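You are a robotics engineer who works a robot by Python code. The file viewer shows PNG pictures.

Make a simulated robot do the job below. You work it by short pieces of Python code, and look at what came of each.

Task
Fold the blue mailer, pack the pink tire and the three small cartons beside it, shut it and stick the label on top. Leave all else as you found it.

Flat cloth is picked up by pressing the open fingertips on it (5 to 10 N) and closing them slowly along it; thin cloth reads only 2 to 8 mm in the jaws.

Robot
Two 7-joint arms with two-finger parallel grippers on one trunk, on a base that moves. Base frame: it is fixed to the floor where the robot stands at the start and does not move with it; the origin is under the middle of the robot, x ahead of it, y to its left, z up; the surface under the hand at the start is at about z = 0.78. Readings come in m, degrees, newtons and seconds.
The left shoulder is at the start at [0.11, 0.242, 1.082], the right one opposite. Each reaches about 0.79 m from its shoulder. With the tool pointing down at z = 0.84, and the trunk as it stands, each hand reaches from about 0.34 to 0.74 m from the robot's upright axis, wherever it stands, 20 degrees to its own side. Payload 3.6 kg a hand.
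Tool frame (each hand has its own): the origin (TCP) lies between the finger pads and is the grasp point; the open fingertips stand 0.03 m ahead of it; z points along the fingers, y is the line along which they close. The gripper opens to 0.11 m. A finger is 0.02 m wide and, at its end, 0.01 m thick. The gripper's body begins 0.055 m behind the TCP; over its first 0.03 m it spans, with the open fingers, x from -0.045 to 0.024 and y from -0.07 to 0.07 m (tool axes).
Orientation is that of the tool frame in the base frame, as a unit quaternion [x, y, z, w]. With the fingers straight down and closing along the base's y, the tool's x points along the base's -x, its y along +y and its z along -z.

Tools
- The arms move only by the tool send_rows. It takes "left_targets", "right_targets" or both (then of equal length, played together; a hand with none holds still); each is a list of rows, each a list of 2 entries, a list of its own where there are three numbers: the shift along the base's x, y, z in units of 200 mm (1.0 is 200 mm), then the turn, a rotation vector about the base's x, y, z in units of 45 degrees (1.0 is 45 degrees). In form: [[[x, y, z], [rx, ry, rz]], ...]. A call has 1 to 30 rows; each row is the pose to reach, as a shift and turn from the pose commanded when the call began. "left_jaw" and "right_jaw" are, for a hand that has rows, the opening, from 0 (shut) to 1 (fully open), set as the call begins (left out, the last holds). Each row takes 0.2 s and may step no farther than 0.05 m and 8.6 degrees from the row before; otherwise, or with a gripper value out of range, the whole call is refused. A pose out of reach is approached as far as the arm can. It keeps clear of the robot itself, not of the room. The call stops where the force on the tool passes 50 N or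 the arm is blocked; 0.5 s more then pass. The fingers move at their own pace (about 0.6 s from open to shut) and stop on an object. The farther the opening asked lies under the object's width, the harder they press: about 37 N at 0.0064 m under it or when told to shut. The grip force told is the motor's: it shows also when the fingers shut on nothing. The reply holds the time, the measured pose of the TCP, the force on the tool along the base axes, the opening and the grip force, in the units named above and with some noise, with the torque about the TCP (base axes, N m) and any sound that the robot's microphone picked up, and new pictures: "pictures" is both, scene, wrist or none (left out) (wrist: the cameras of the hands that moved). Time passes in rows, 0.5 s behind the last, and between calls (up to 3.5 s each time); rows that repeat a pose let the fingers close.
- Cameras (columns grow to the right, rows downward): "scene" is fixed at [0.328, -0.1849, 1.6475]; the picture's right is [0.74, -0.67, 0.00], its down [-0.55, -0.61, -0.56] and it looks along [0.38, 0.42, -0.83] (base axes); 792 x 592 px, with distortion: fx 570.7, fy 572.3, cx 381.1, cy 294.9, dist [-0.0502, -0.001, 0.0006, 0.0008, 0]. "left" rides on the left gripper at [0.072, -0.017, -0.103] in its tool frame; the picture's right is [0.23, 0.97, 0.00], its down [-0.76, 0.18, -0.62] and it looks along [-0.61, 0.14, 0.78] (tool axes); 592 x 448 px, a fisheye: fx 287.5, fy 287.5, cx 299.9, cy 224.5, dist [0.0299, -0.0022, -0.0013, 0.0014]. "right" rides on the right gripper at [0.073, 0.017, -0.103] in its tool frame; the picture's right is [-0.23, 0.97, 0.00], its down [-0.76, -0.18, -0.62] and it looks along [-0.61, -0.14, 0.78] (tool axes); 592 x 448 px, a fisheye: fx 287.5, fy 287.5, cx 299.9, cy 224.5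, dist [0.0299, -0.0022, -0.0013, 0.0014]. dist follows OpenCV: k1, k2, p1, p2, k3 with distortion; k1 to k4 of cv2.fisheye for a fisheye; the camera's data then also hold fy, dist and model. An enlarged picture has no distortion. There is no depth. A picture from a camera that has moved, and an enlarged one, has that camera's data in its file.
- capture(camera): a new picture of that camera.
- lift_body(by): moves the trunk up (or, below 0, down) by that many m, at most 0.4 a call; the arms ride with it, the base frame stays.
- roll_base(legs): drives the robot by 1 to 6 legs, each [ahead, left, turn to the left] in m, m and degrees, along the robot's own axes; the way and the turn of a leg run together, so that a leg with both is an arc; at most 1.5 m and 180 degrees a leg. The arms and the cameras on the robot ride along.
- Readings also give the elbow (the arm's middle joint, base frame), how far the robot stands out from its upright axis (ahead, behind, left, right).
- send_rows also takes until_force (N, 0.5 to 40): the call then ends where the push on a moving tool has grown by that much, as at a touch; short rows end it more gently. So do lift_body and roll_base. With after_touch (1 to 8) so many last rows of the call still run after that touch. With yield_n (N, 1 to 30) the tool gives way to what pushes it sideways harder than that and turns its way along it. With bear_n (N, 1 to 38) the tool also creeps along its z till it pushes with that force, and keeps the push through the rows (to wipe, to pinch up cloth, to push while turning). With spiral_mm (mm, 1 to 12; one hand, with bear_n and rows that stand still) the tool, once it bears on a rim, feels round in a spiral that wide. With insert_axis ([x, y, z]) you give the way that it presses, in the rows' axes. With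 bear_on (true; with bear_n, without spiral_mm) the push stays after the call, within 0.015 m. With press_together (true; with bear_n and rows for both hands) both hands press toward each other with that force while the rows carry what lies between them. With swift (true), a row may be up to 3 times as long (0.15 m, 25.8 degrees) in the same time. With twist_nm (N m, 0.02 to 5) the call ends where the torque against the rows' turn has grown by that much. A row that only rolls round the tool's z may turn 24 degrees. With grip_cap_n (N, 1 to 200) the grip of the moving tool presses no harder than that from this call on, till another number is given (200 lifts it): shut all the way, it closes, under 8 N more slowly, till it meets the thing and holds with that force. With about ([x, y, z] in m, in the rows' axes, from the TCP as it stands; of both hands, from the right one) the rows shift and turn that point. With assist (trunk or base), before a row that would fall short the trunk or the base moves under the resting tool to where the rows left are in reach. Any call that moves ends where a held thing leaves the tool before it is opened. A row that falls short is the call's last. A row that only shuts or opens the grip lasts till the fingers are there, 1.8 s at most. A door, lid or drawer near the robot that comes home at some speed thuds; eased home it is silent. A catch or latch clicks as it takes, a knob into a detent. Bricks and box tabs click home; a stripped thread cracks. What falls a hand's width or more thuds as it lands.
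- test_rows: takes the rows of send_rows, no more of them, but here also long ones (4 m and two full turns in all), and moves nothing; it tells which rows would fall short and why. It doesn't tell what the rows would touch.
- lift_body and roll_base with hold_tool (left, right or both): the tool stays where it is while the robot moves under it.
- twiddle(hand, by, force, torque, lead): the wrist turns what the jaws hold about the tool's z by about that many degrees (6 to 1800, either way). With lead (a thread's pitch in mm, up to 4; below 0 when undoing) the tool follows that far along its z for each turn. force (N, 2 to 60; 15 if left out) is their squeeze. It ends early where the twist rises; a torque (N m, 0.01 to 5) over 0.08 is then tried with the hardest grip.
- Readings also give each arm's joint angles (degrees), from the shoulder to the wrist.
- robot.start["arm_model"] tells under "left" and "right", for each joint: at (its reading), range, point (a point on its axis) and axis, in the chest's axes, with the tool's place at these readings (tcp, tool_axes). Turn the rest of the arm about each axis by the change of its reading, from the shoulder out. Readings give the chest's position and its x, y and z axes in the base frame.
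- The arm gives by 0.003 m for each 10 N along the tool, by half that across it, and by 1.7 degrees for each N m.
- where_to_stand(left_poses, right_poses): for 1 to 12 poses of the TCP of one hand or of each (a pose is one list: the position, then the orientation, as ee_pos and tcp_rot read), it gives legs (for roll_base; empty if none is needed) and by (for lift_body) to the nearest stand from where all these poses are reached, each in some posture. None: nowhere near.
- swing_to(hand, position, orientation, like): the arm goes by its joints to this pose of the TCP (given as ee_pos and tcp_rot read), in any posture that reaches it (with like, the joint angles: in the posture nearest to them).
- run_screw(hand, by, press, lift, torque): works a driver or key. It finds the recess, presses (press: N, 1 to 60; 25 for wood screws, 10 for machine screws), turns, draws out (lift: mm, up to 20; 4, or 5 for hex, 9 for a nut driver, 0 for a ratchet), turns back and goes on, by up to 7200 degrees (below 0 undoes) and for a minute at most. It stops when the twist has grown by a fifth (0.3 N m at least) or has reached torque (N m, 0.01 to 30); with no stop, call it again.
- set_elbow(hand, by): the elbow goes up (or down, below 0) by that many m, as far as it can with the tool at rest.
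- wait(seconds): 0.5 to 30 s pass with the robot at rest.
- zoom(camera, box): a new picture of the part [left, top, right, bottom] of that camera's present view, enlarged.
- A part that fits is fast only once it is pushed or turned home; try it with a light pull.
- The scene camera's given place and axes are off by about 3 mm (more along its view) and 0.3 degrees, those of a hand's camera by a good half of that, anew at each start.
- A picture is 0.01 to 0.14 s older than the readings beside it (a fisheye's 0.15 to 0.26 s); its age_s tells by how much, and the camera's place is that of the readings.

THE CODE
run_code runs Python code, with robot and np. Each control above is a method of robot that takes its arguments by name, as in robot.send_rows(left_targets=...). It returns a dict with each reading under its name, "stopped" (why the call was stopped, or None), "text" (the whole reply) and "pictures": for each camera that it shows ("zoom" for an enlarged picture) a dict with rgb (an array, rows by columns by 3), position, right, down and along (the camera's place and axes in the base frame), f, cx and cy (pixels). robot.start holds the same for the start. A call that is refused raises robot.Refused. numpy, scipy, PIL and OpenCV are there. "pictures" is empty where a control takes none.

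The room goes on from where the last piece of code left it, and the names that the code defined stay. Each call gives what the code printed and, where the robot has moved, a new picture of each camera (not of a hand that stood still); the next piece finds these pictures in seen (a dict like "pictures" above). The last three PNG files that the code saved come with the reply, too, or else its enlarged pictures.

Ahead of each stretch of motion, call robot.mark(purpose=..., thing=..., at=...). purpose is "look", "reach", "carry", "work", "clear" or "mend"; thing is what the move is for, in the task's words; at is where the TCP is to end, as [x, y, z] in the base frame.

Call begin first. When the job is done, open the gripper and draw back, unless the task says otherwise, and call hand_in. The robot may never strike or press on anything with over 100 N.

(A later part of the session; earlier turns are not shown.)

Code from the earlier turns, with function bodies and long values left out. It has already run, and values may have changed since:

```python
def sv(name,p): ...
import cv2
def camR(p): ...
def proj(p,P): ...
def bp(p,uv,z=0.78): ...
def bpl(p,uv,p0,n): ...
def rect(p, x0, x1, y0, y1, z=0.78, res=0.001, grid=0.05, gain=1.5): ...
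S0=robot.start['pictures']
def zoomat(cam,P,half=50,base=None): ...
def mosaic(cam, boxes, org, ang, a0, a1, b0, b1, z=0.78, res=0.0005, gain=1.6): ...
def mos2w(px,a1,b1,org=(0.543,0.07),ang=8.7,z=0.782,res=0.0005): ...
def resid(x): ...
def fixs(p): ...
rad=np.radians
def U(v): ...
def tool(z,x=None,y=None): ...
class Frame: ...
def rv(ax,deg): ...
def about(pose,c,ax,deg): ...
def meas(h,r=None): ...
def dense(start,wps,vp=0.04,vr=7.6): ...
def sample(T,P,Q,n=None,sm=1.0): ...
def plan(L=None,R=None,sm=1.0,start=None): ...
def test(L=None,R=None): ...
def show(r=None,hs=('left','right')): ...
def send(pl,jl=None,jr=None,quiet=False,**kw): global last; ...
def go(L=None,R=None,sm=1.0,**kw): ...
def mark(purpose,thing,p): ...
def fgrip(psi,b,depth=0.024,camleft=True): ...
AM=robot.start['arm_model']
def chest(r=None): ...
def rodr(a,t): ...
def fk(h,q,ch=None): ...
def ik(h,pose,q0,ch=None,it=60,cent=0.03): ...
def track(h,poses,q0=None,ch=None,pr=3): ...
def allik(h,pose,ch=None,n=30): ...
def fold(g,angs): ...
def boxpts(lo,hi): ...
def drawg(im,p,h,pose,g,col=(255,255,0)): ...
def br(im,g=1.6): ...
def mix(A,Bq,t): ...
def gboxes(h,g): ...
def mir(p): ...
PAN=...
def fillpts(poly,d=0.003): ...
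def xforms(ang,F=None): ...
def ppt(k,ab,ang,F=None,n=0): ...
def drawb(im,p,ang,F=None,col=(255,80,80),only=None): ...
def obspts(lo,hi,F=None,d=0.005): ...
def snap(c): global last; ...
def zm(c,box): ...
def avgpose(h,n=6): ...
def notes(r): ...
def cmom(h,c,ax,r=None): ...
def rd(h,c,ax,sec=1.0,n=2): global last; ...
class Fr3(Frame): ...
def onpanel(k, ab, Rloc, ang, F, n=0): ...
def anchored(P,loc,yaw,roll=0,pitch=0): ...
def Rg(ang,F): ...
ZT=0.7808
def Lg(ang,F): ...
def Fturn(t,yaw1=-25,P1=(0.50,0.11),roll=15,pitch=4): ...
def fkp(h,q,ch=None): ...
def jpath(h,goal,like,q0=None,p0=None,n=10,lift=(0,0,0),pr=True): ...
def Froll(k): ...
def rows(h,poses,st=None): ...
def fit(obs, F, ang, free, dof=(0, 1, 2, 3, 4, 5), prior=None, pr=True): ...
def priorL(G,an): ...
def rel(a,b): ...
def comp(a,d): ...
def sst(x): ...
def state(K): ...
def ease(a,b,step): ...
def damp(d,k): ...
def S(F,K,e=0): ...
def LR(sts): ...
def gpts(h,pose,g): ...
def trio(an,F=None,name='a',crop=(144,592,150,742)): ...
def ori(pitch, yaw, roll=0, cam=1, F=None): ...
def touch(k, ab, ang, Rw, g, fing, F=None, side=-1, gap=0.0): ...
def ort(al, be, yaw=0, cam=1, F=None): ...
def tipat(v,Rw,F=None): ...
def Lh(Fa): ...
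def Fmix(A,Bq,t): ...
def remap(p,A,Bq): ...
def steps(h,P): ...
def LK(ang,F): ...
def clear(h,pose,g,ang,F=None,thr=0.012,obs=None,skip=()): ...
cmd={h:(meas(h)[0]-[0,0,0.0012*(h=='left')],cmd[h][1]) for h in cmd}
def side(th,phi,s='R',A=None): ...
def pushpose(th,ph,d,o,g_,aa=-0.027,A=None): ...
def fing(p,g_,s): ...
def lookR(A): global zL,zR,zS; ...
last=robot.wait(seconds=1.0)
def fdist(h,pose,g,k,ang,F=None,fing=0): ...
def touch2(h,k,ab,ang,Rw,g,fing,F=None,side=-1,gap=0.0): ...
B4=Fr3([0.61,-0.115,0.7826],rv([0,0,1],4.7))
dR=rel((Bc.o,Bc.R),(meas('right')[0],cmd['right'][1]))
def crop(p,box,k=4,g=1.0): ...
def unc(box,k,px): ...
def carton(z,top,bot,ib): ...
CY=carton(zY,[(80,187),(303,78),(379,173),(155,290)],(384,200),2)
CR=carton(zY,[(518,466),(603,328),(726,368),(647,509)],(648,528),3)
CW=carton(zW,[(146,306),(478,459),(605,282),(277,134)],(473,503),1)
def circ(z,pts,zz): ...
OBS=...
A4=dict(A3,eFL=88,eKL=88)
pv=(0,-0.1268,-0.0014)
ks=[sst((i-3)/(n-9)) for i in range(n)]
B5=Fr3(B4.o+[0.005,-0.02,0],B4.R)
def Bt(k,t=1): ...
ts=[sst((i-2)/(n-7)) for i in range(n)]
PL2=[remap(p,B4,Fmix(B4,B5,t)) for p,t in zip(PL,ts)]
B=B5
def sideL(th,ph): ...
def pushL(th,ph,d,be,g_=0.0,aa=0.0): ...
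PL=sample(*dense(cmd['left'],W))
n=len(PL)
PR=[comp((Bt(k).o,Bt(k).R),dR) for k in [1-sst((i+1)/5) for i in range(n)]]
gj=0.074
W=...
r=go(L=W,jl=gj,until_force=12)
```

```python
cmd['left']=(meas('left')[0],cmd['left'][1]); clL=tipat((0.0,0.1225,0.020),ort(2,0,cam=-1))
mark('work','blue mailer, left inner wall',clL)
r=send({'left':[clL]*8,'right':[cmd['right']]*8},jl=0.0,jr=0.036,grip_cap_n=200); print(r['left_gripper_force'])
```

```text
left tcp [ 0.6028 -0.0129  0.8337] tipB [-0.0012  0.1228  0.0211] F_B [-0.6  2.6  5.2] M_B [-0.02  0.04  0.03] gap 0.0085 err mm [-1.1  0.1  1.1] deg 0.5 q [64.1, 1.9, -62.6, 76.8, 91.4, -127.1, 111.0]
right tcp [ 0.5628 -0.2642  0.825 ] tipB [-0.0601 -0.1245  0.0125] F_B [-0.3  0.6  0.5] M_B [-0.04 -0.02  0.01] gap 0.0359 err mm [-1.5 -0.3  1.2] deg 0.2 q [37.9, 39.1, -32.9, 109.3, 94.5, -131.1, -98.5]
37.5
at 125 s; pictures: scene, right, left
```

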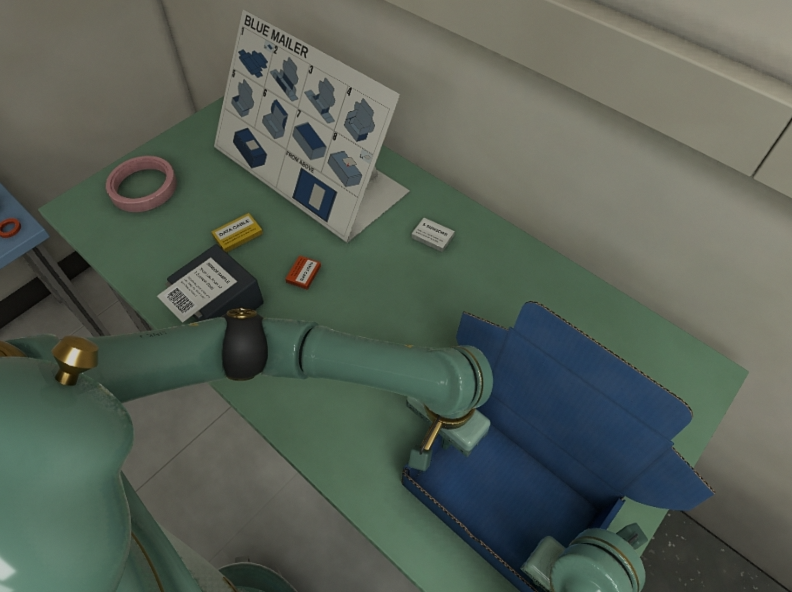

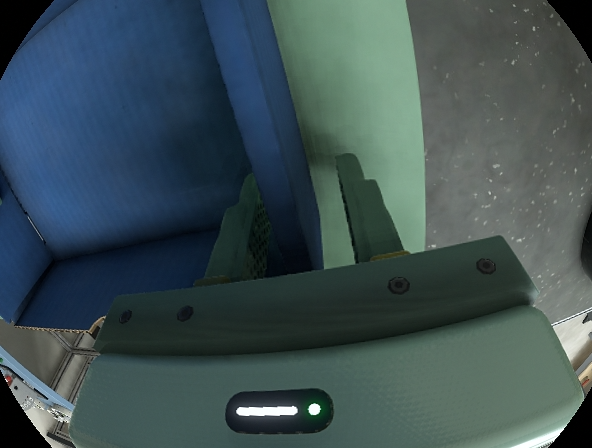

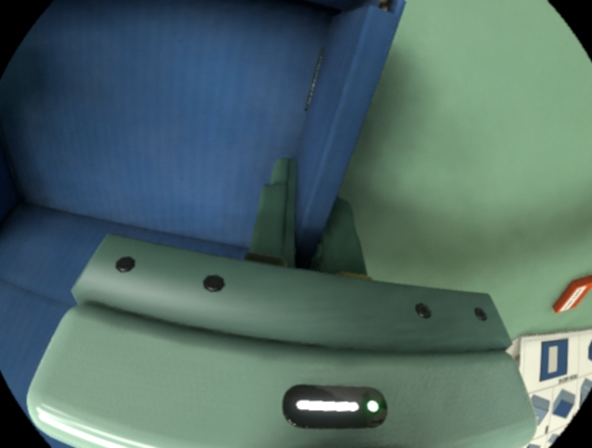

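```python
dn=(clL[0]-[0,0,0.011],clL[1]); mark('work','blue mailer, left inner wall',dn)
r=send({'left':[(clL[0]-[0,0,d],clL[1]) for d in(0.002,0.004,0.006,0.008,0.010,0.011,0.011)]},jl=0.0,grip_cap_n=15,until_force=30); cmd['left']=dn if not r['stopped'] else cmd['left']
z1=zm('left',[270,0,410,140]); z2=zm('right',[0,140,120,290]); z3=zm('scene',[395,400,640,592]); sv('a',np.hstack([br(z1['rgb'],2.0),br(z2['rgb'],2.4)])); sv('b',br(z3['rgb'],2.2))
```

```text
>> heard: click, click
left tcp [ 0.6036 -0.0133  0.8278] tipB [-0.0004  0.1222  0.0152] F_B [-0.8  0.1 16.1] M_B [-0.05 -0.04  0.01] gap 0.0099 err mm [0. 0. 0.] deg 0.0 q [63.5, 1.7, -62.5, 75.8, 89.8, -125.5, 109.4]
at 127 s; pictures: scene, left, a.png, b.png
```

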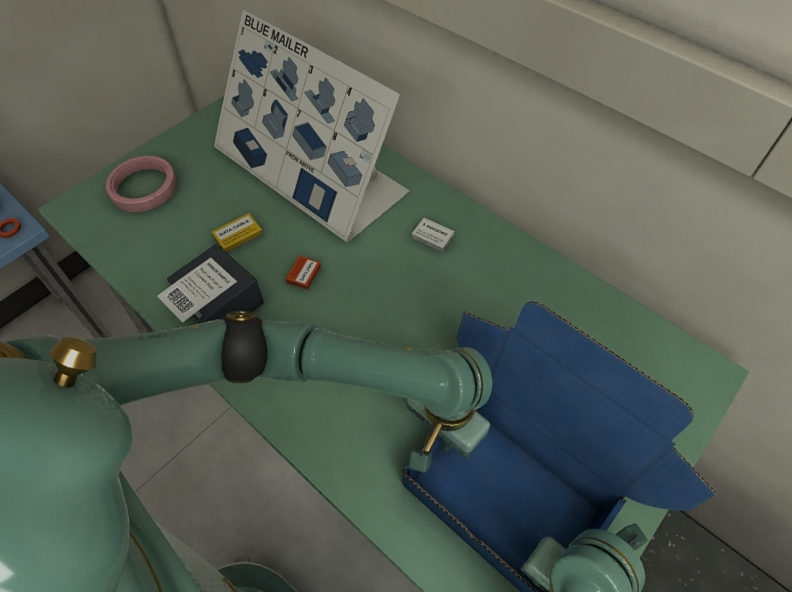

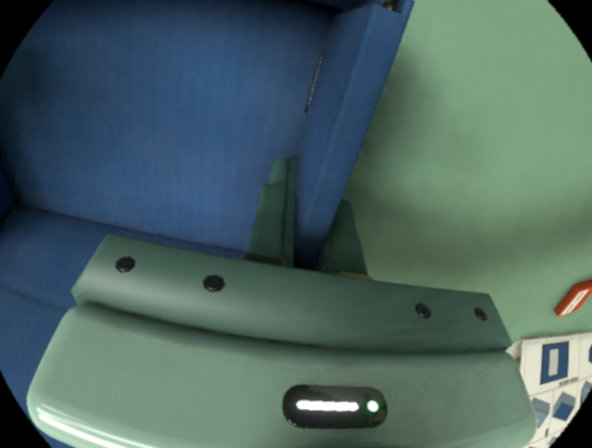

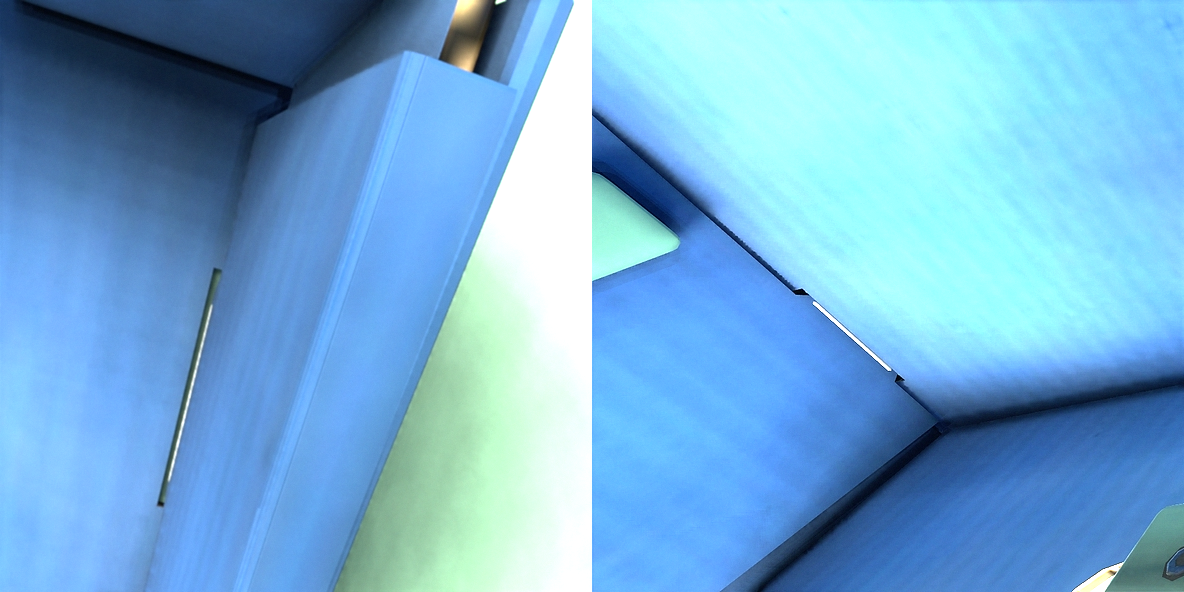

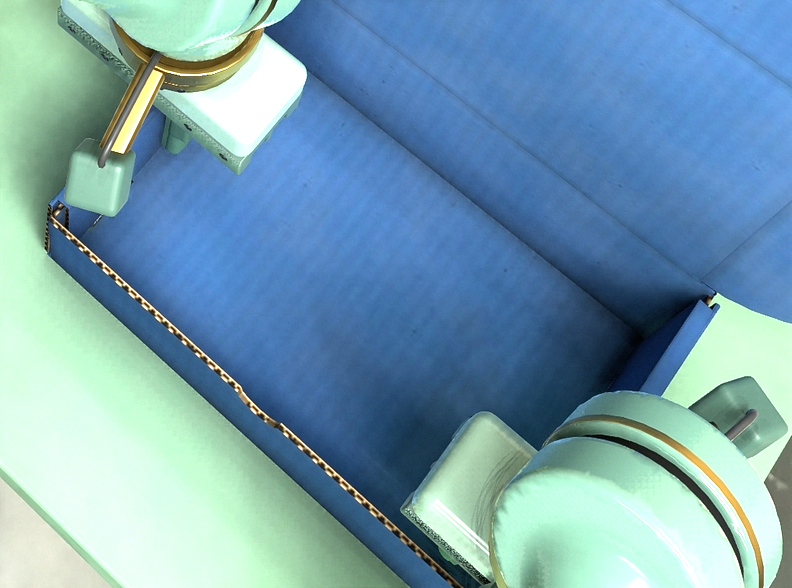

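```python
pS=fixs(S0['scene']); bl,brr=bp(pS,(215,147),ZT),bp(pS,(349,240),ZT); print(bl,brr)
ed=U(brr-bl); TL=bpl(pS,(244,11),bl,ed); TR=bpl(pS,(399,92),brr,ed); print('card top',TL,TR,'foot',bp(pS,(409,190),ZT))
card=np.array([bl*(1-u)*(1-v)+brr*u*(1-v)+TL*(1-u)*v+TR*u*v for u in np.linspace(0,1,70) for v in np.linspace(0,1,50)]); OBS['card']=card
W0=Frame([0,0,0],0)
def wl(pose): return list(pose[0])+list(pose[1].as_quat())
def down(al,be,yaw,cam=-1): return ort(al,be,yaw,cam,F=W0)
def tipw(v,R): return (np.array(v)-R.apply([0,0,.03]),R)
gw=tipw((0.8968,0.2977,ZT+0.004),down(24,0,16))
gt=tipw((0.5372,0.8155-0.063,ZT+0.006),down(0,8,0))
cp,cR=chest()
for d in((0.06,0.04),(0.075,0.04)):
    ch=(cp+[d[0],d[1],0],cR)
    for nm,g_ in(('white',gw),('tire',gt)): q,e=ik('left',g_,[70,20,-60,60,100,-120,100],ch); print(d,nm,q.round(0),round(e,4))
print(clear('left',gw,0.09,{},Frame([0.69,-0.02,.782],0),thr=.05,skip=list(PAN)))
print(robot.where_to_stand(left_poses=[wl(gw),wl(gt)])['text'])
```

```text
[0.7215 0.8194 0.7808] [0.7682 0.4033 0.7808]
card top [0.872  0.8362 1.0379] [0.9112 0.4193 1.0449] foot [0.9513 0.4224 0.7808]
(0.06, 0.04) white [ 77.  10. -60.  26.  64. -70.  52.] 0.0
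(0.06, 0.04) tire [ 36.  77. -38.  58. 102. -84.   2.] 0.0
(0.075, 0.04) white [ 74.  16. -60.  40.  64. -77.  61.] 0.0
(0.075, 0.04) tire [ 33.  81. -40.  61. 105. -80.   2.] 0.0
{'table': 'tip+ -0'}
legs: [[0.225, 0.075, 0.0]]
by: 0.0
at 127 s; pictures: scene
```

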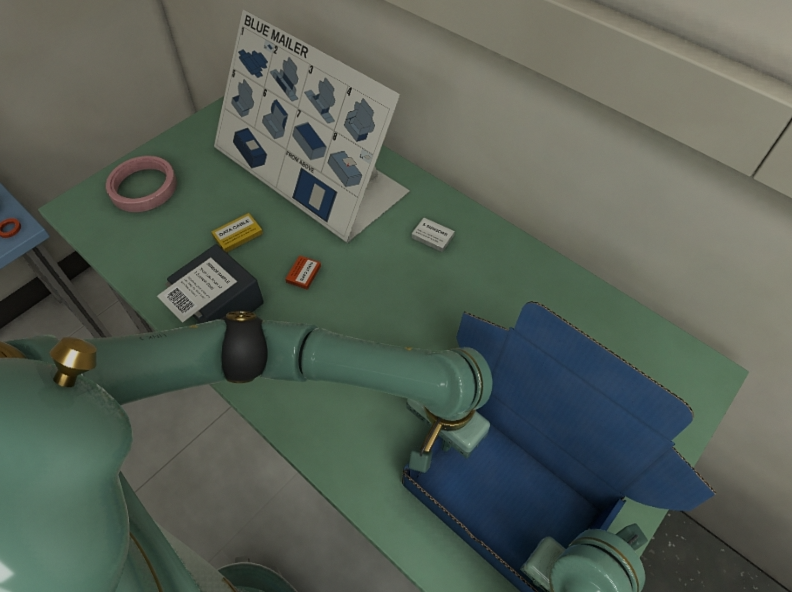

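```python
for k,v in PAN.items(): print(k,v[0],np.round(v[1],4) if v[1] is not None else None,v[2],np.round(v[3],4).tolist())
print(A4)
print(sideL(90,180))
print('CY',CY,'CR',CR,'CW',CW)
p=snap('scene'); sv('a',br(p['rgb'],1.3))
trio(dict(sideL(90,180),eFL=90,eKL=90),name='b')
```

```text
base None None None [[-0.0843, -0.1255], [-0.0843, 0.1255], [0.0843, 0.1255], [0.0843, -0.1255]]
F base [-0.0843  0.    ] (0, 1, 0) [[-0.0843, -0.123], [-0.0843, 0.123], [-0.1617, 0.123], [-0.1617, -0.123]]
K base [0.0843 0.    ] (0, -1, 0) [[0.0843, -0.123], [0.0843, 0.123], [0.162, 0.123], [0.162, -0.123]]
lid K [0.162 0.   ] (0, -1, 0) [[0.162, -0.115], [0.162, 0.115], [0.3272, 0.115], [0.3272, -0.115]]
tuck lid [0.3272 0.    ] (0, -1, 0) [[0.3272, -0.11], [0.3272, 0.11], [0.378, 0.11], [0.392, 0.104], [0.3985, 0.09], [0.3985, -0.09], [0.392, -0.104], [0.378, -0.11]]
eFL F [0.    0.123] (1, 0, 0) [[-0.0865, 0.123], [-0.0865, 0.198], [-0.0905, 0.2025], [-0.1435, 0.2025], [-0.156, 0.178], [-0.1605, 0.123]]
eKL K [0.    0.123] (1, 0, 0) [[0.0865, 0.123], [0.0865, 0.198], [0.0905, 0.2025], [0.1435, 0.2025], [0.156, 0.178], [0.1605, 0.123]]
dL lid [0.    0.115] (1, 0, 0) [[0.1645, 0.115], [0.166, 0.126], [0.172, 0.139], [0.184, 0.152], [0.207, 0.169], [0.234, 0.1835], [0.296, 0.1835], [0.32, 0.115]]
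oL base [0.     0.1255] (1, 0, 0) [[-0.0852, 0.1255], [-0.0852, 0.2038], [0.0852, 0.2038], [0.0852, 0.1255]]
sL oL [0.     0.2038] (1, 0, 0) [[-0.081, 0.2038], [-0.081, 0.2103], [0.081, 0.2103], [0.081, 0.2038]]
iL sL [0.     0.2103] (1, 0, 0) [[-0.081, 0.2103], [-0.078, 0.286], [0.078, 0.286], [0.081, 0.2103]]
eFR F [ 0.    -0.123] (-1, 0, 0) [[-0.0865, -0.123], [-0.0865, -0.198], [-0.0905, -0.2025], [-0.1435, -0.2025], [-0.156, -0.178], [-0.1605, -0.123]]
eKR K [ 0.    -0.123] (-1, 0, 0) [[0.0865, -0.123], [0.0865, -0.198], [0.0905, -0.2025], [0.1435, -0.2025], [0.156, -0.178], [0.1605, -0.123]]
dR lid [ 0.    -0.115] (-1, 0, 0) [[0.1645, -0.115], [0.166, -0.126], [0.172, -0.139], [0.184, -0.152], [0.207, -0.169], [0.234, -0.1835], [0.296, -0.1835], [0.32, -0.115]]
oR base [ 0.     -0.1255] (-1, 0, 0) [[-0.0852, -0.1255], [-0.0852, -0.2038], [0.0852, -0.2038], [0.0852, -0.1255]]
sR oR [ 0.     -0.2038] (-1, 0, 0) [[-0.081, -0.2038], [-0.081, -0.2103], [0.081, -0.2103], [0.081, -0.2038]]
iR sR [ 0.     -0.2103] (-1, 0, 0) [[-0.081, -0.2103], [-0.078, -0.286], [0.078, -0.286], [0.081, -0.2103]]
{'F': np.float64(85.24335550708577), 'K': np.float64(84.91033877129628), 'oR': 90, 'sR': 90, 'iR': 90, 'eFR': 90, 'eKR': 90, 'eKL': 88, 'eFL': 88}
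{'F': np.float64(85.24335550708577), 'K': np.float64(84.91033877129628), 'oR': 90, 'sR': 90, 'iR': 90, 'eFR': 90, 'eKR': 90, 'eKL': 88, 'eFL': 88, 'oL': 90, 'sL': 90.0, 'iL': 90.0}
CY {'c': array([0.6126, 0.5635, 0.7945]), 'h': np.float64(0.0137), 'L': np.float64(0.08461435922194126), 'W': np.float64(0.05436962888275757), 'ang': np.float64(-6.042938639416754), 'C': array([[0.5736, 0.5954, 0.7945],
       [0.6576, 0.5857, 0.7945],
       [0.6517, 0.5324, 0.7945],
       [0.5675, 0.5405, 0.7945]])} CR {'c': array([0.6508, 0.3973, 0.791 ]), 'h': np.float64(0.0102), 'L': np.float64(0.060253270445273344), 'W': np.float64(0.04508189190054591), 'ang': np.float64(26.26345706324188), 'C': array([[0.6138, 0.4045, 0.791 ],
       [0.6681, 0.4307, 0.791 ],
       [0.6875, 0.3906, 0.791 ],
       [0.6338, 0.3635, 0.791 ]])} CW {'c': array([0.8968, 0.2977, 0.7934]), 'h': np.float64(0.0126), 'L': np.float64(0.06942018190260926), 'W': np.float64(0.04956591617289356), 'ang': np.float64(-74.09650135717926), 'C': array([[0.8635, 0.3241, 0.7934],
       [0.8826, 0.2575, 0.7934],
       [0.9301, 0.2711, 0.7934],
       [0.9112, 0.338 , 0.7934]])}
at 127 s; pictures: a.png, b.png
```

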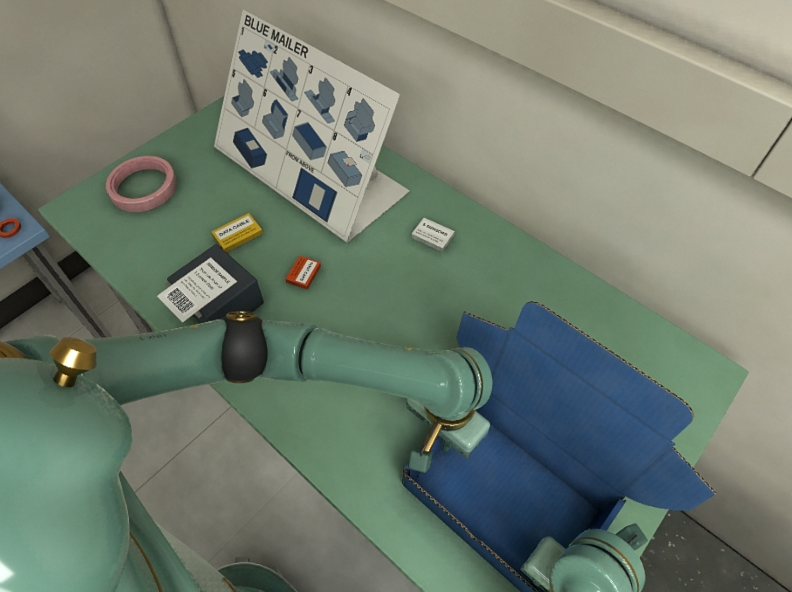

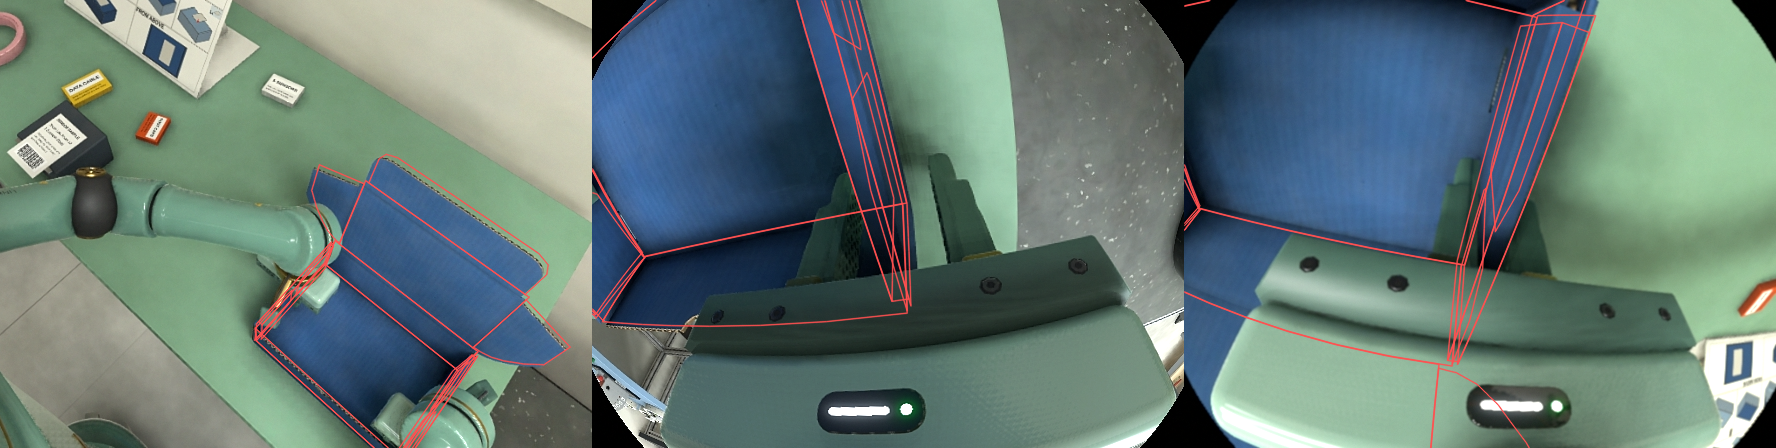

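```python
z=zm('scene',(205,5,415,245)); sv('a',br(z['rgb'],1.15))
z2=zm('scene',(90,140,340,330)); sv('b',br(z2['rgb'],1.2))
print({k:v for k,v in last.items() if k not in('pictures','text')})
print('gw',gw,gw[1].as_quat()); print('gt',gt,gt[1].as_matrix())
for h in ('left',): print(AM[h]['range'])
```

```text
{'stopped': None, 'time': 126.7, 'left_ee_pos': [0.6036, -0.0133, 0.8278], 'left_tcp_rot': [-0.043, 0.999, 0.001, 0.016], 'left_ft_force': [-0.8, 0.0, 16.1], 'left_moment': [-0.05, -0.04, 0.01], 'left_finger_gap': 0.0099, 'left_gripper_force': 15.4, 'left_joint angles': [63.5, 1.7, -62.5, 75.8, 89.8, -125.5, 109.4], 'left_elbow': [0.4375, 0.2242, 0.9757], 'right_ee_pos': [0.5622, -0.2647, 0.8253], 'right_tcp_rot': [0.998, 0.043, 0.042, -0.002], 'right_ft_force': [0.4, 0.0, -0.4], 'right_moment': [0.01, 0.03, 0.0], 'right_finger_gap': 0.0359, 'right_gripper_force': 0.0, 'right_joint angles': [37.9, 39.1, -32.8, 109.2, 94.4, -131.1, -98.5], 'right_elbow': [0.3195, -0.4307, 0.9421], "left joints allow a turn about the tool's z of": [280.0, -60.0], 'trunk travel left (down, up)': [-0.27, 0.493], 'robot x, y, heading': [0.0998, 0.0042, 0.1], 'stands out': [0.559, 0.293, 0.307, 0.504], 'chest position': [0.1578, -0.0001, 1.1576], 'chest axes': [[0.9847, -0.0016, -0.1743], [0.0016, 1.0, 0.0001], [0.1743, -0.0004, 0.9847]], 'heard': 'click, click'}
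gw (array([0.8851, 0.2943, 0.8122]), Rotation.from_matrix(array([[-0.8782, -0.2756,  0.391 ],
                            [-0.2518,  0.9613,  0.1121],
                            [-0.4067,  0.    , -0.9135]]))) [-0.1361  0.9686  0.0289  0.2059]
gt (array([0.5372, 0.7483, 0.8165]), Rotation.from_matrix(array([[-1.    ,  0.    ,  0.    ],
                            [ 0.    ,  0.9903,  0.1392],
                            [ 0.    ,  0.1392, -0.9903]]))) [[-1.      0.      0.    ]
 [ 0.      0.9903  0.1392]
 [ 0.      0.1392 -0.9903]]
[[-66.0, 170.0], [-23.0, 147.0], [-147.0, 147.0], [2.0, 144.0], [-164.0, 164.0], [-164.0, 164.0], [-172.0, 172.0]]
at 127 s; pictures: a.png, b.png
```

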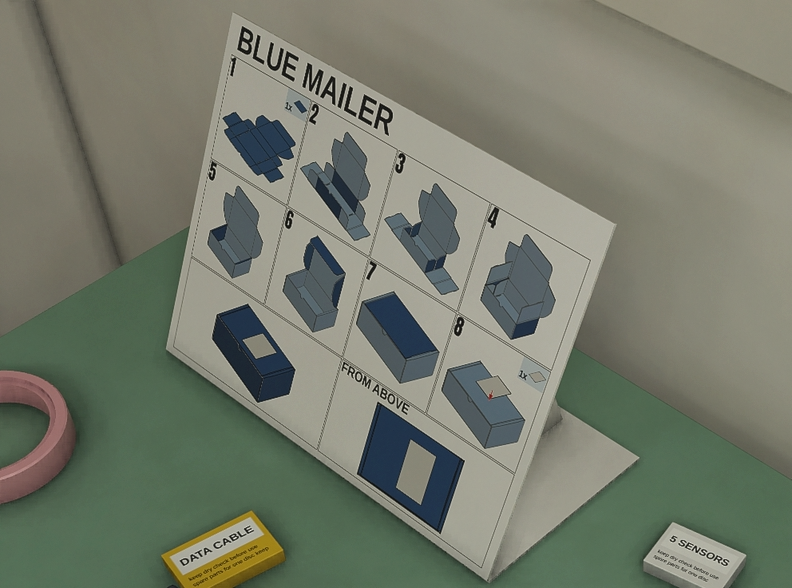

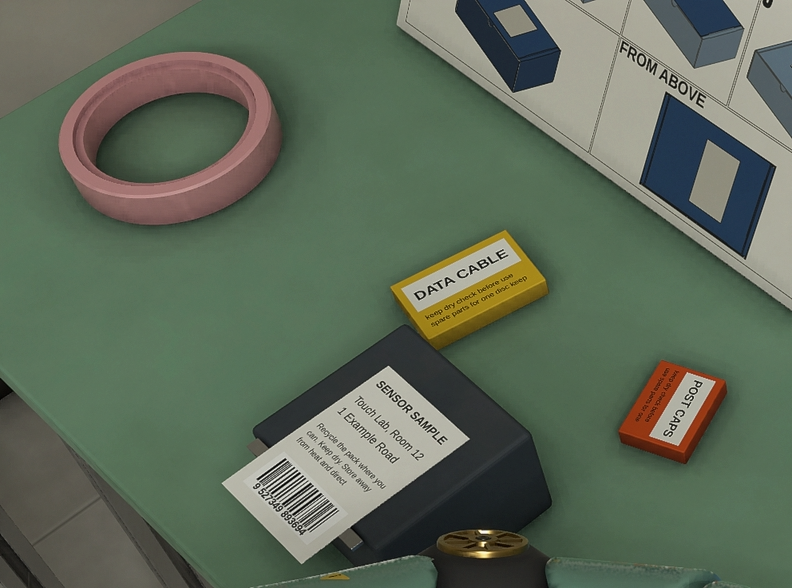

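```python
print(robot.start['stands out'],robot.start['chest position'])
p=snap('scene')
im=br(p['rgb'],1.8).copy()
for z,col in ((0.78,(255,0,0)),(0.6,(255,255,0)),(0.3,(0,255,255)),(0.0,(255,0,255))):
    for r in (0.15,0.2,0.25,0.3):
        th=np.linspace(-1,2.2,60); P=np.c_[0.0998+r*np.cos(th),0.004+r*np.sin(th),np.full(60,z)]
        if (z,r) in ((0.78,0.15),(0.78,0.2),(0.6,0.2),(0.3,0.3),(0.0,0.3)):
            cv2.polylines(im,[proj(p,P).astype(np.int32)],False,col,1)
sv('a',cv2.resize(im[300:592,0:450],None,fx=2.5,fy=2.5,interpolation=cv2.INTER_CUBIC))
```

```text
[0.539, 0.27, 0.583, 0.44] [0.0917, -0.0003, 1.0865]
at 127 s; pictures: a.png
```

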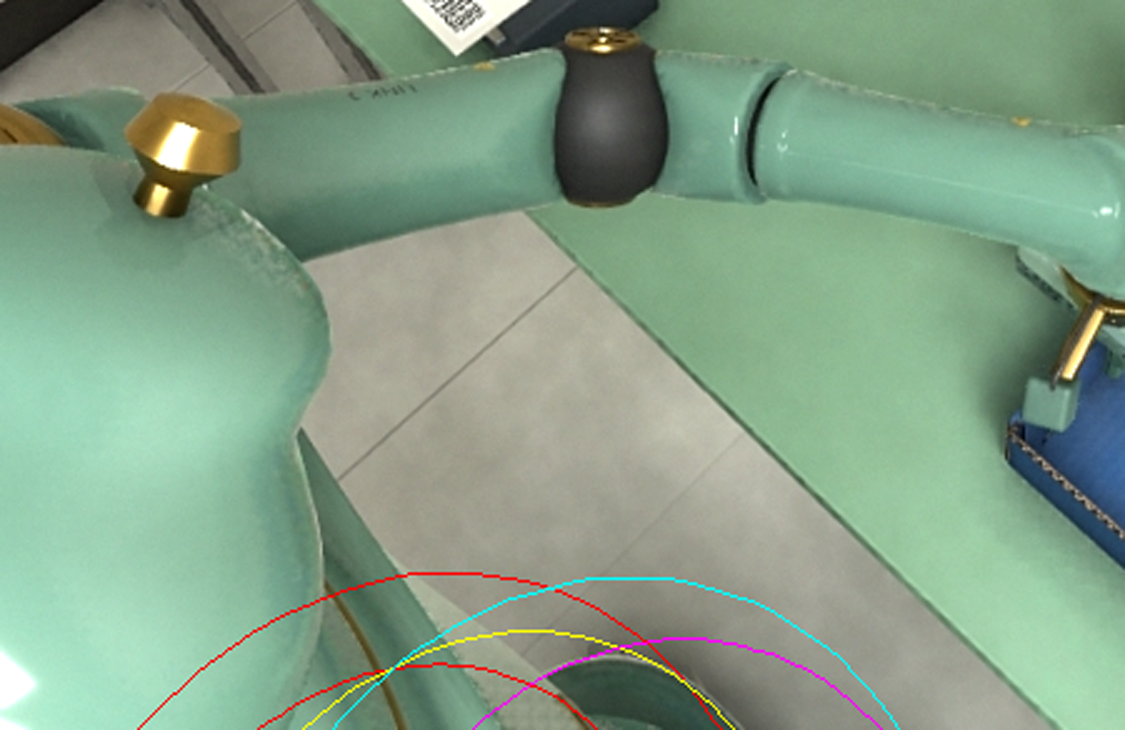

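```python
A6=dict(sideL(90,180),eFL=90,eKL=90)
c0=chest()
def chat(x,y,dz=0): return (c0[0]+np.array([x-0.0998,y-0.0042,dz]),c0[1])
def lev(yaw,pitch,cam=1):
    # jaws closing vertically; fingers heading yaw, pitch below level; camera to the left (cam=1) or right
    p,y=rad(pitch),rad(yaw); z=np.array([np.cos(p)*np.cos(y),np.cos(p)*np.sin(y),-np.sin(p)]); x=cam*np.array([-np.sin(y),np.cos(y),0])
    return tool(z,x=x)
for xs in (0.02,0.10,0.18):
    for yaw,cam in ((3,1),(3,-1),(40,1),(40,-1)):
        P=tipw((0.427,0.44 if yaw<10 else 0.415,0.86),lev(yaw,10,cam))
        print('stand',xs,'yaw',yaw,'cam',cam); allik('left',P,chat(xs,0.05),n=10)
```

```text
stand 0.02 yaw 3 cam 1
    [ -14.  -12.   41.  129.   80.  -51. -136.] elb [-0.01  0.24  0.86]
    [-36.  31.  15. 129. -34. -14. -15.] elb [-0.07  0.46  0.95]
    [  33.   87.  -89.  129.   93.   80. -160.] elb [0.12 0.6  1.11]
    [ 71. -22. 128. 129. 146. 158. -90.] elb [0.35 0.19 0.99]
    [ 166.   94.  139.  129.   94.   76. -160.] elb [0.1  0.6  1.11]
stand 0.02 yaw 3 cam -1
    [ -29.   13.   24.  128. -134.   18. -121.] elb [-0.07  0.37  0.9 ]
    [-11. -15.  44. 128.  82. -56.  43.] elb [0.01 0.22 0.86]
    [  3.  87. -58. 128.  94.  78.  20.] elb [0.11 0.6  1.11]
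    [-40.  44.  10. 128. 112.  27.   5.] elb [-0.05  0.51  0.99]
    [-35.  28.  16. 128. -23. -12. 151.] elb [-0.07  0.44  0.94]
    [-35.  29.  16. 128. 151.  12. -34.] elb [-0.07  0.44  0.94]
stand 0.02 yaw 40 cam 1
    [  11.   53.  -53.  131.   -4. -127.   52.] elb [0.12 0.52 0.95]
stand 0.02 yaw 40 cam -1
    [-19.  -3.  -1. 131. -51. -52. 165.] elb [-0.03  0.27  0.87]
    [  19.   56.  -63.  131.    4. -135. -119.] elb [0.14 0.53 0.96]
    [-13.  27. -19. 131.  93.  87. -37.] elb [0.01 0.42 0.88]
    [ 33.  59. -79. 131.  81. 146. -41.] elb [0.18 0.54 0.98]
stand 0.1 yaw 3 cam 1
    [   8.   91.  -80.  133.   75.   95. -162.] elb [0.18 0.6  1.13]
    [-50.  18.  24. 133.   4.   3. -66.] elb [-0.06  0.39  0.98]
    [ 161.   89.  125.  133.   75.   96. -162.] elb [0.18 0.6  1.13]
    [ -51.   19.   23.  133. -145.   -4.   87.] elb [-0.06  0.4   0.99]
    [-49.  15.  25. 133. 136.  -4. 165.] elb [-0.06  0.38  0.98]
    [-48.  13.  26. 133. -68.   7.   2.] elb [-0.06  0.37  0.97]
    [152.  89. 135. 133. -47. -96.  76.] elb [0.19 0.6  1.13]
    [-55.  31.  19. 133. -93. -18.  46.] elb [-0.05  0.45  1.02]
stand 0.1 yaw 3 cam -1
    [-49.  16.  24. 133. -39.   4. 156.] elb [-0.06  0.38  0.98]
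    [-25. -18.  48. 133.  99. -54.  33.] elb [0.02 0.21 0.9 ]
    [152.  89. 135. 133.  75.  96.  18.] elb [0.19 0.6  1.13]
    [-50.  17.  24. 133.  -6.   3. 124.] elb [-0.06  0.39  0.98]
    [-47.  11.  27. 133. 110.  -9.  12.] elb [-0.06  0.36  0.97]
stand 0.1 yaw 40 cam 1
    [-36. -18.   6. 138. -66. -29. -16.] elb [-0.02  0.19  0.93]
    [ 11.  61. -71. 138.  60. 152. 133.] elb [0.19 0.55 0.98]
    [  12.   61.  -72.  138.    9. -153.   81.] elb [0.19 0.55 0.98]
stand 0.1 yaw 40 cam -1
    [-35. -22.   8. 138. -65. -25. 160.] elb [-0.01  0.18  0.93]
    [  14.   61.  -74.  138.   10. -155.  -97.] elb [0.2  0.55 0.98]
stand 0.18 yaw 3 cam 1
    [ 159.   90.  110.  132.  -51. -113.   86.] elb [0.25 0.6  1.13]
    [ -50.   91.  -41.  132.  -50. -113.   86.] elb [0.26 0.6  1.13]
    [-51. -10.  40. 132. -69.  38. -17.] elb [-0.    0.25  0.98]
stand 0.18 yaw 3 cam -1
    [-39. -21.  52. 132. 122. -57.  19.] elb [0.04 0.2  0.94]
    [-15.  90. -76. 132.  55. 113.  12.] elb [0.25 0.6  1.13]
    [138.  89. 131. 132.  55. 113.  11.] elb [0.25 0.6  1.13]
    [ -30.   90.  -61.  132.  -51. -113.  -94.] elb [0.25 0.6  1.13]
stand 0.18 yaw 40 cam 1
    [-11.  61. -66. 141.  42. 154. 133.] elb [0.21 0.55 0.99]
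    [ -13.   60.  -63.  141.  -11. -150.   80.] elb [0.2  0.54 0.99]
    [ -54.  -22.    8.  141.   69.   21. -168.] elb [0.01 0.17 1.  ]
    [ 148.  128.  138.  141.  -34. -125.   58.] elb [0.14 0.52 0.99]
stand 0.18 yaw 40 cam -1
    [ 148.  128.  139.  141.  -35. -124. -122.] elb [0.13 0.52 0.99]
    [ -36.   49.  -37.  141.  -39. -118. -127.] elb [0.12 0.51 0.99]
    [ -12.   60.  -64.  141.  -10. -152.  -99.] elb [0.2  0.55 0.99]
    [ -54.    4.   -5.  141.  -78.  -53. -157.] elb [-0.01  0.31  0.99]
    [-54. -22.   7. 141.  69.  21.  12.] elb [0.01 0.18 1.  ]
at 127 s; pictures: none, as the robot has not moved
```

```python
print(robot.start['left_joint angles'],robot.start['right_joint angles'],robot.start['left_elbow'],robot.start['right_elbow'])
logs=[(k,v) for k,v in globals().items() if isinstance(v,dict) and 'left_joint angles' in v and 'time' in v]
print([(k,v['time']) for k,v in logs])
def nullv(h,q,ch=None):
    p,R,pts,axs=fk(h,q,ch); J=np.vstack([np.cross(axs,p-pts).T,axs.T]); n=np.linalg.svd(J)[2][-1]
    de=sum(np.cross(axs[i],pts[3]-pts[i])*n[i] for i in range(3))
    return n*np.sign(de[2]),de*np.sign(de[2])
for k,v in logs:
    for h in('left','right'):
        q=np.array(v[h+'_joint angles']); n,de=nullv(h,q,chest(v)); rg=np.array(AM[h]['range'])
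        print(k,h,q,'elb',v[h+'_elbow'],'n',n.round(2),'home',(n@(q-robot.start[h+'_joint angles'])).round(1),'mid',(n@(q-rg.mean(1))).round(1))
```

```text
[86.1, 63.4, -62.5, 111.5, 132.8, -129.3, 92.3] [130.9, 30.9, -99.1, 112.9, -100.0, 103.9, -133.3] [0.2701, 0.507, 1.0429] [0.365, -0.3793, 1.2044]
[('last', 126.7)]
last left [  63.5    1.7  -62.5   75.8   89.8 -125.5  109.4] elb [0.4375, 0.2242, 0.9757] n [ 0.4   0.21 -0.63  0.    0.31  0.56  0.  ] home -33.0 mid -10.8
last right [  37.9   39.1  -32.8  109.2   94.4 -131.1  -98.5] elb [0.3195, -0.4307, 0.9421] n [ 0.33  0.4  -0.58 -0.   -0.01  0.63 -0.06] home -217.4 mid -72.3
at 127 s; pictures: none, as the robot has not moved
```

```python
LOG=[]
_notes=notes
def notes(r):
    LOG.append({k:v for k,v in r.items() if k!='pictures'}); _notes(r)
def flapR(s,tilt,cam):
    # s=+1 left flap, -1 right; cam=+1 outward, -1 inward (flat coords)
    t=rad(tilt); return tool([-np.cos(t),-s*np.sin(t),0],x=cam*np.array([-np.sin(t),s*np.cos(t),0]))
def lidang(lam,d=0,tau=0,K=None):
    K=K if K is not None else A6['K']; return dict(A6,K=K,lid=180-K-lam,dL=d,dR=d,tuck=tau)
def flap(s,cam,an,F=None,u=0.115,w=0.04,tilt=15): return onpanel('dL' if s>0 else 'dR',(0.162+u,s*(0.115+w)),flapR(s,tilt,cam),an,F or B)
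seq=[lidang(95,d) for d in np.linspace(0,92,7)]+[lidang(l,92) for l in np.linspace(95,40,5)[1:]]
for st in ((0.10,-0.12),(0.13,-0.12)):
  ch=chat(*st)
  for h,s,cam in (('right',-1,-1),('right',-1,1),('left',1,1)):
    P=[flap(s,cam,a) for a in seq]
    q0=np.array(last[h+'_joint angles']); 
    if h=='right': q0[6]=-19 if cam<0 else 160
    else: q0[6]=19
    print(st,h,cam,[clear(h,P[i],0.003,seq[i],skip=('dL','dR')) for i in (0,6,10)]); track(h,P,q0,ch,pr=5)
```

```text
(0.1, -0.12) right -1 [{}, {}, {}]
0 [  81.   10.  -28.   55.  125. -163. -171.] err 0.020 elb [ 0.48 -0.4   1.08] wr [ 0.73 -0.33  1.19]
5 [  84.   23.  -57.   84.  114. -132.  -99.] err 0.000 elb [ 0.47 -0.46  1.09] wr [ 0.65 -0.27  1.19]
10 [  56.   41.  -81.  133.   21. -104.  -65.] err 0.000 elb [ 0.36 -0.55  0.98] wr [ 0.4  -0.26  1.  ]
(0.1, -0.12) right 1 [{}, {}, {}]
0 [  83.    4.  -19.   45.  110. -161.   -3.] err 0.000 elb [ 0.48 -0.38  1.09] wr [ 0.75 -0.34  1.19]
5 [  85.   24.  -60.   84.  114. -129.   80.] err 0.000 elb [ 0.47 -0.47  1.09] wr [ 0.65 -0.27  1.19]
10 [  58.   41.  -82.  133.   21. -104.  117.] err 0.000 elb [ 0.37 -0.55  0.99] wr [ 0.4  -0.26  1.  ]
(0.1, -0.12) left 1 [{}, {}, {}]
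0 [  83.   20.  -47.   63.  125. -138.    4.] err 0.000 elb [0.47 0.2  1.09] wr [0.72 0.09 1.19]
5 [  94.   27.  -74.   89.  117. -118.   91.] err 0.000 elb [0.47 0.24 1.13] wr [0.63 0.   1.19]
10 [  78.   28. -105.  130.   48. -137.  158.] err 0.000 elb [0.44 0.24 1.04] wr [ 0.38 -0.04  1.  ]
(0.13, -0.12) right -1 [{}, {}, {}]
0 [  79.   13.  -32.   61.  131. -162. -170.] err 0.000 elb [ 0.5  -0.42  1.07] wr [ 0.75 -0.34  1.19]
5 [  86.   28.  -63.   93.  118. -128.  -94.] err 0.000 elb [ 0.49 -0.49  1.1 ] wr [ 0.65 -0.27  1.19]
10 [  61.   42.  -90.  138.   23. -112.  -55.] err 0.000 elb [ 0.4  -0.55  1.  ] wr [ 0.4  -0.26  1.  ]
(0.13, -0.12) right 1 [{}, {}, {}]
0 [  79.   13.  -33.   61.  130. -161.    9.] err 0.000 elb [ 0.5  -0.42  1.07] wr [ 0.75 -0.34  1.19]
5 [  88.   29.  -66.   92.  118. -125.   84.] err 0.000 elb [ 0.49 -0.49  1.11] wr [ 0.65 -0.27  1.19]
10 [  63.   42.  -92.  138.   23. -112.  127.] err 0.000 elb [ 0.41 -0.55  1.  ] wr [ 0.4  -0.26  1.  ]
(0.13, -0.12) left 1 [{}, {}, {}]
0 [  81.   25.  -49.   75.  130. -138.   11.] err 0.000 elb [0.49 0.23 1.08] wr [0.72 0.09 1.19]
5 [  95.   31.  -77.   98.  119. -117.   96.] err 0.000 elb [0.49 0.25 1.14] wr [0.63 0.   1.19]
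10 [  74.   27. -105.  135.   53. -148.  165.] err 0.000 elb [0.46 0.24 1.02] wr [ 0.38 -0.04  1.  ]
at 127 s; pictures: none, as the robot has not moved
```

```python
TC=np.array([0.5372,0.8155]); RR=(0.142+0.111)/4
def rim(c,dirdeg,z): 
    d=rad(dirdeg); return tipw((c[0]+RR*np.cos(d),c[1]+RR*np.sin(d),z),down(0,0,dirdeg+90))
gT=rim(TC,-148,ZT+0.004)
ROLL1=np.array([0.08,0.046,0])
up=lambda p,d:(p[0]+np.array([0,0,d]),p[1])
mL=meas('left'); mR=meas('right')
hov=(gT[0]+[0,0,0.11]-ROLL1,gT[1])
L=[(up(cmd['left'],0.02)+(0.5,)),(up(cmd['left'],0.085)),
   tipw((0.595,0.06,0.915),down(0,0,0)),tipw((0.565,0.30,0.925),down(0,0,-20)),tipw((0.49,0.56,0.92),down(0,0,-42)),hov]
R=[(up(cmd['right'],0.015)+(0.4,)),up(cmd['right'],0.085),tipw((0.55,-0.33,0.925),down(0,0,-15,cam=1)),tipw((0.52,-0.42,0.96),down(0,0,-85,cam=1))]
pl=plan(L,None); plr=plan(None,R)['right']
pl['right']=plr+[plr[-1]]*(len(pl['left'])-len(plr))
print(len(pl['left']),len(plr),steps('left',pl['left']),steps('right',pl['right']))
for h in pl:
    print(h,[clear(h,p,0.036,A6,thr=0.008) for p in pl[h][:9]])
    track(h,pl[h],pr=4)
test(pl['left'],pl['right'])
```

```text
24 16 (np.float64(0.039), np.float64(3.2)) (np.float64(0.038), np.float64(7.4))
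left [{}, {}, {}, {}, {}, {}, {}, {}, {}]
0 [  65.    2.  -64.   76.   91. -125.  109.] err 0.000 elb [0.44 0.23 0.99] wr [ 0.6  -0.01  1.02]
4 [  82.   17.  -71.   91.  120. -130.  118.] err 0.000 elb [0.47 0.3  1.07] wr [0.6  0.05 1.13]
8 [  83.   44.  -71.  108.  125. -125.   93.] err 0.000 elb [0.41 0.44 1.09] wr [0.58 0.2  1.14]
12 [  77.   68.  -64.  111.  125. -120.   57.] err 0.000 elb [0.31 0.52 1.11] wr [0.55 0.36 1.14]
16 [  69.   87.  -60.  102.  123. -108.   12.] err 0.000 elb [0.22 0.55 1.15] wr [0.51 0.51 1.14]
20 [ 65.  97. -65.  83. 125. -97. -34.] err 0.000 elb [0.18 0.55 1.17] wr [0.45 0.65 1.13]
23 [ 65.  95. -69.  62. 128. -95. -63.] err 0.000 elb [0.18 0.55 1.16] wr [0.4  0.74 1.11]
right [{}, {}, {}, {}, {}, {}, {}, {}, {}]
0 [  40.   40.  -35.  109.   96. -130.  -98.] err 0.000 elb [ 0.32 -0.43  0.95] wr [ 0.55 -0.27  1.02]
4 [  64.   57.  -49.  113.  122. -132.  -77.] err 0.000 elb [ 0.34 -0.49  1.06] wr [ 0.55 -0.3   1.13]
8 [  74.   68.  -58.  113.  128. -125.  -58.] err 0.000 elb [ 0.31 -0.52  1.11] wr [ 0.54 -0.36  1.16]
12 [  81.   75.  -64.  112.  130. -121.  -36.] err 0.000 elb [ 0.28 -0.54  1.13] wr [ 0.53 -0.4   1.17]
16 [  84.   79.  -68.  111.  131. -121.  -22.] err 0.000 elb [ 0.26 -0.54  1.14] wr [ 0.52 -0.42  1.18]
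20 [  86.   79.  -69.  111.  131. -120.  -23.] err 0.000 elb [ 0.26 -0.54  1.14] wr [ 0.52 -0.42  1.18]
23 [  87.   79.  -71.  111.  131. -120.  -23.] err 0.000 elb [ 0.26 -0.54  1.14] wr [ 0.52 -0.42  1.18]
every row is in reach
at 127 s; pictures: scene
```

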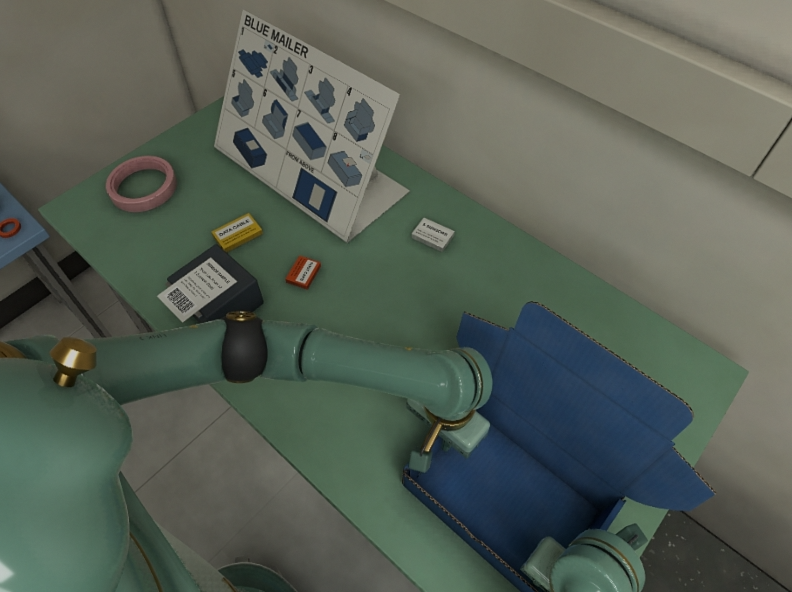

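```python
mark('reach','pink tire',hov)
r=send(pl,jl=0.045)
print(r['left_elbow'],r['right_elbow'],r['chest position'])
p=snap('scene'); sv('a',drawb(br(p['rgb'],1.5),p,A6))
```

```text
left tcp [0.4006 0.7379 0.9235] tipB [-0.1422  0.8875  0.1109] F_B [-0.5  0.4  0.5] M_B [-0.01  0.01 -0.02] gap 0.0458 err mm [-3.   1.9 -1.3] deg 0.3 q [6.8, 69.2, 34.5, 61.9, 104.8, -132.5, -48.8]
right tcp [ 0.5194 -0.4201  0.99  ] tipB [-0.1185 -0.2762  0.1774] F_B [-1.1 -0.2  0. ] M_B [-0.01 -0.01 -0.01] gap 0.0359 err mm [-0.6 -0.1  0. ] deg 0.4 q [66.6, 77.6, -46.6, 112.1, 132.8, -127.4, -18.3]
[0.1983, 0.5392, 1.0557] [0.263, -0.5441, 1.1223] [0.1602, -0.0005, 1.1561]
at 132 s; pictures: scene, right, left, a.png
```

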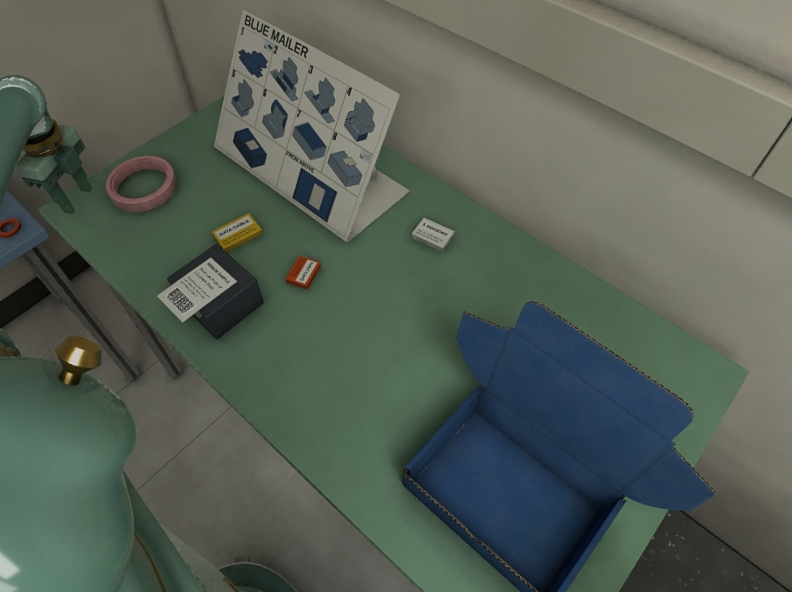

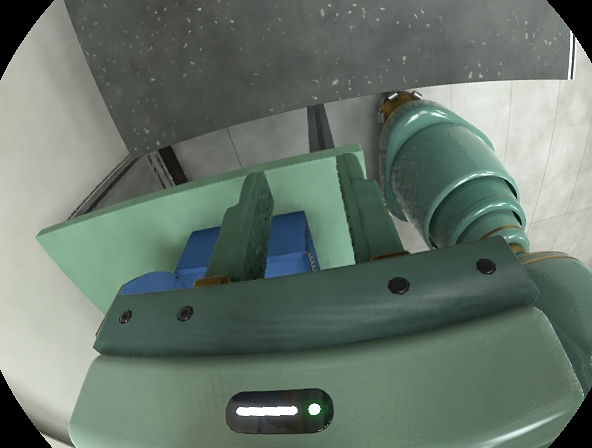

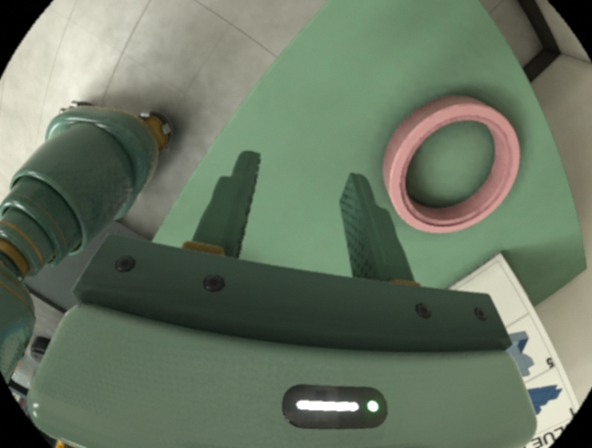

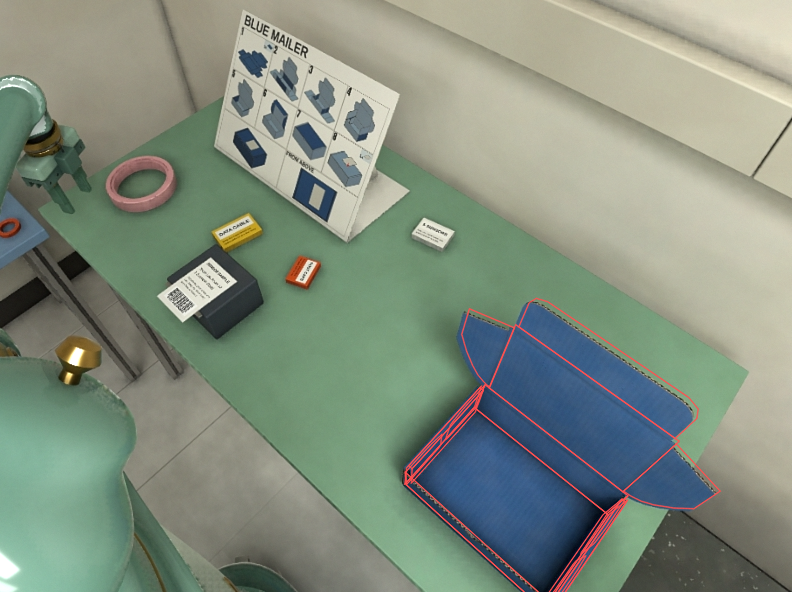

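```python
q=snap('right'); l=snap('left')
print('leg foot',bp(q,(315,105),0),'wheel',bp(q,(400,98),0.05),'L wheels',bp(l,(170,128),0.05),bp(l,(80,103),0.05))
zb=zm('scene',(390,280,730,592)); sv('a',br(zb['rgb'],1.9))
z1=zm('scene',(395,370,555,510)); sv('b',drawb(br(z1['rgb'],2.0),z1,A6))
z2=zm('scene',(500,470,660,592)); sv('c',drawb(br(z2['rgb'],2.0),z2,A6))
```

```text
leg foot [ 0.497  -0.1936  0.    ] wheel [ 0.1788 -0.2071  0.05  ] L wheels [0.2359 0.2228 0.05  ] [-0.151   0.0567  0.05  ]
at 132 s; pictures: a.png, b.png, c.png
```

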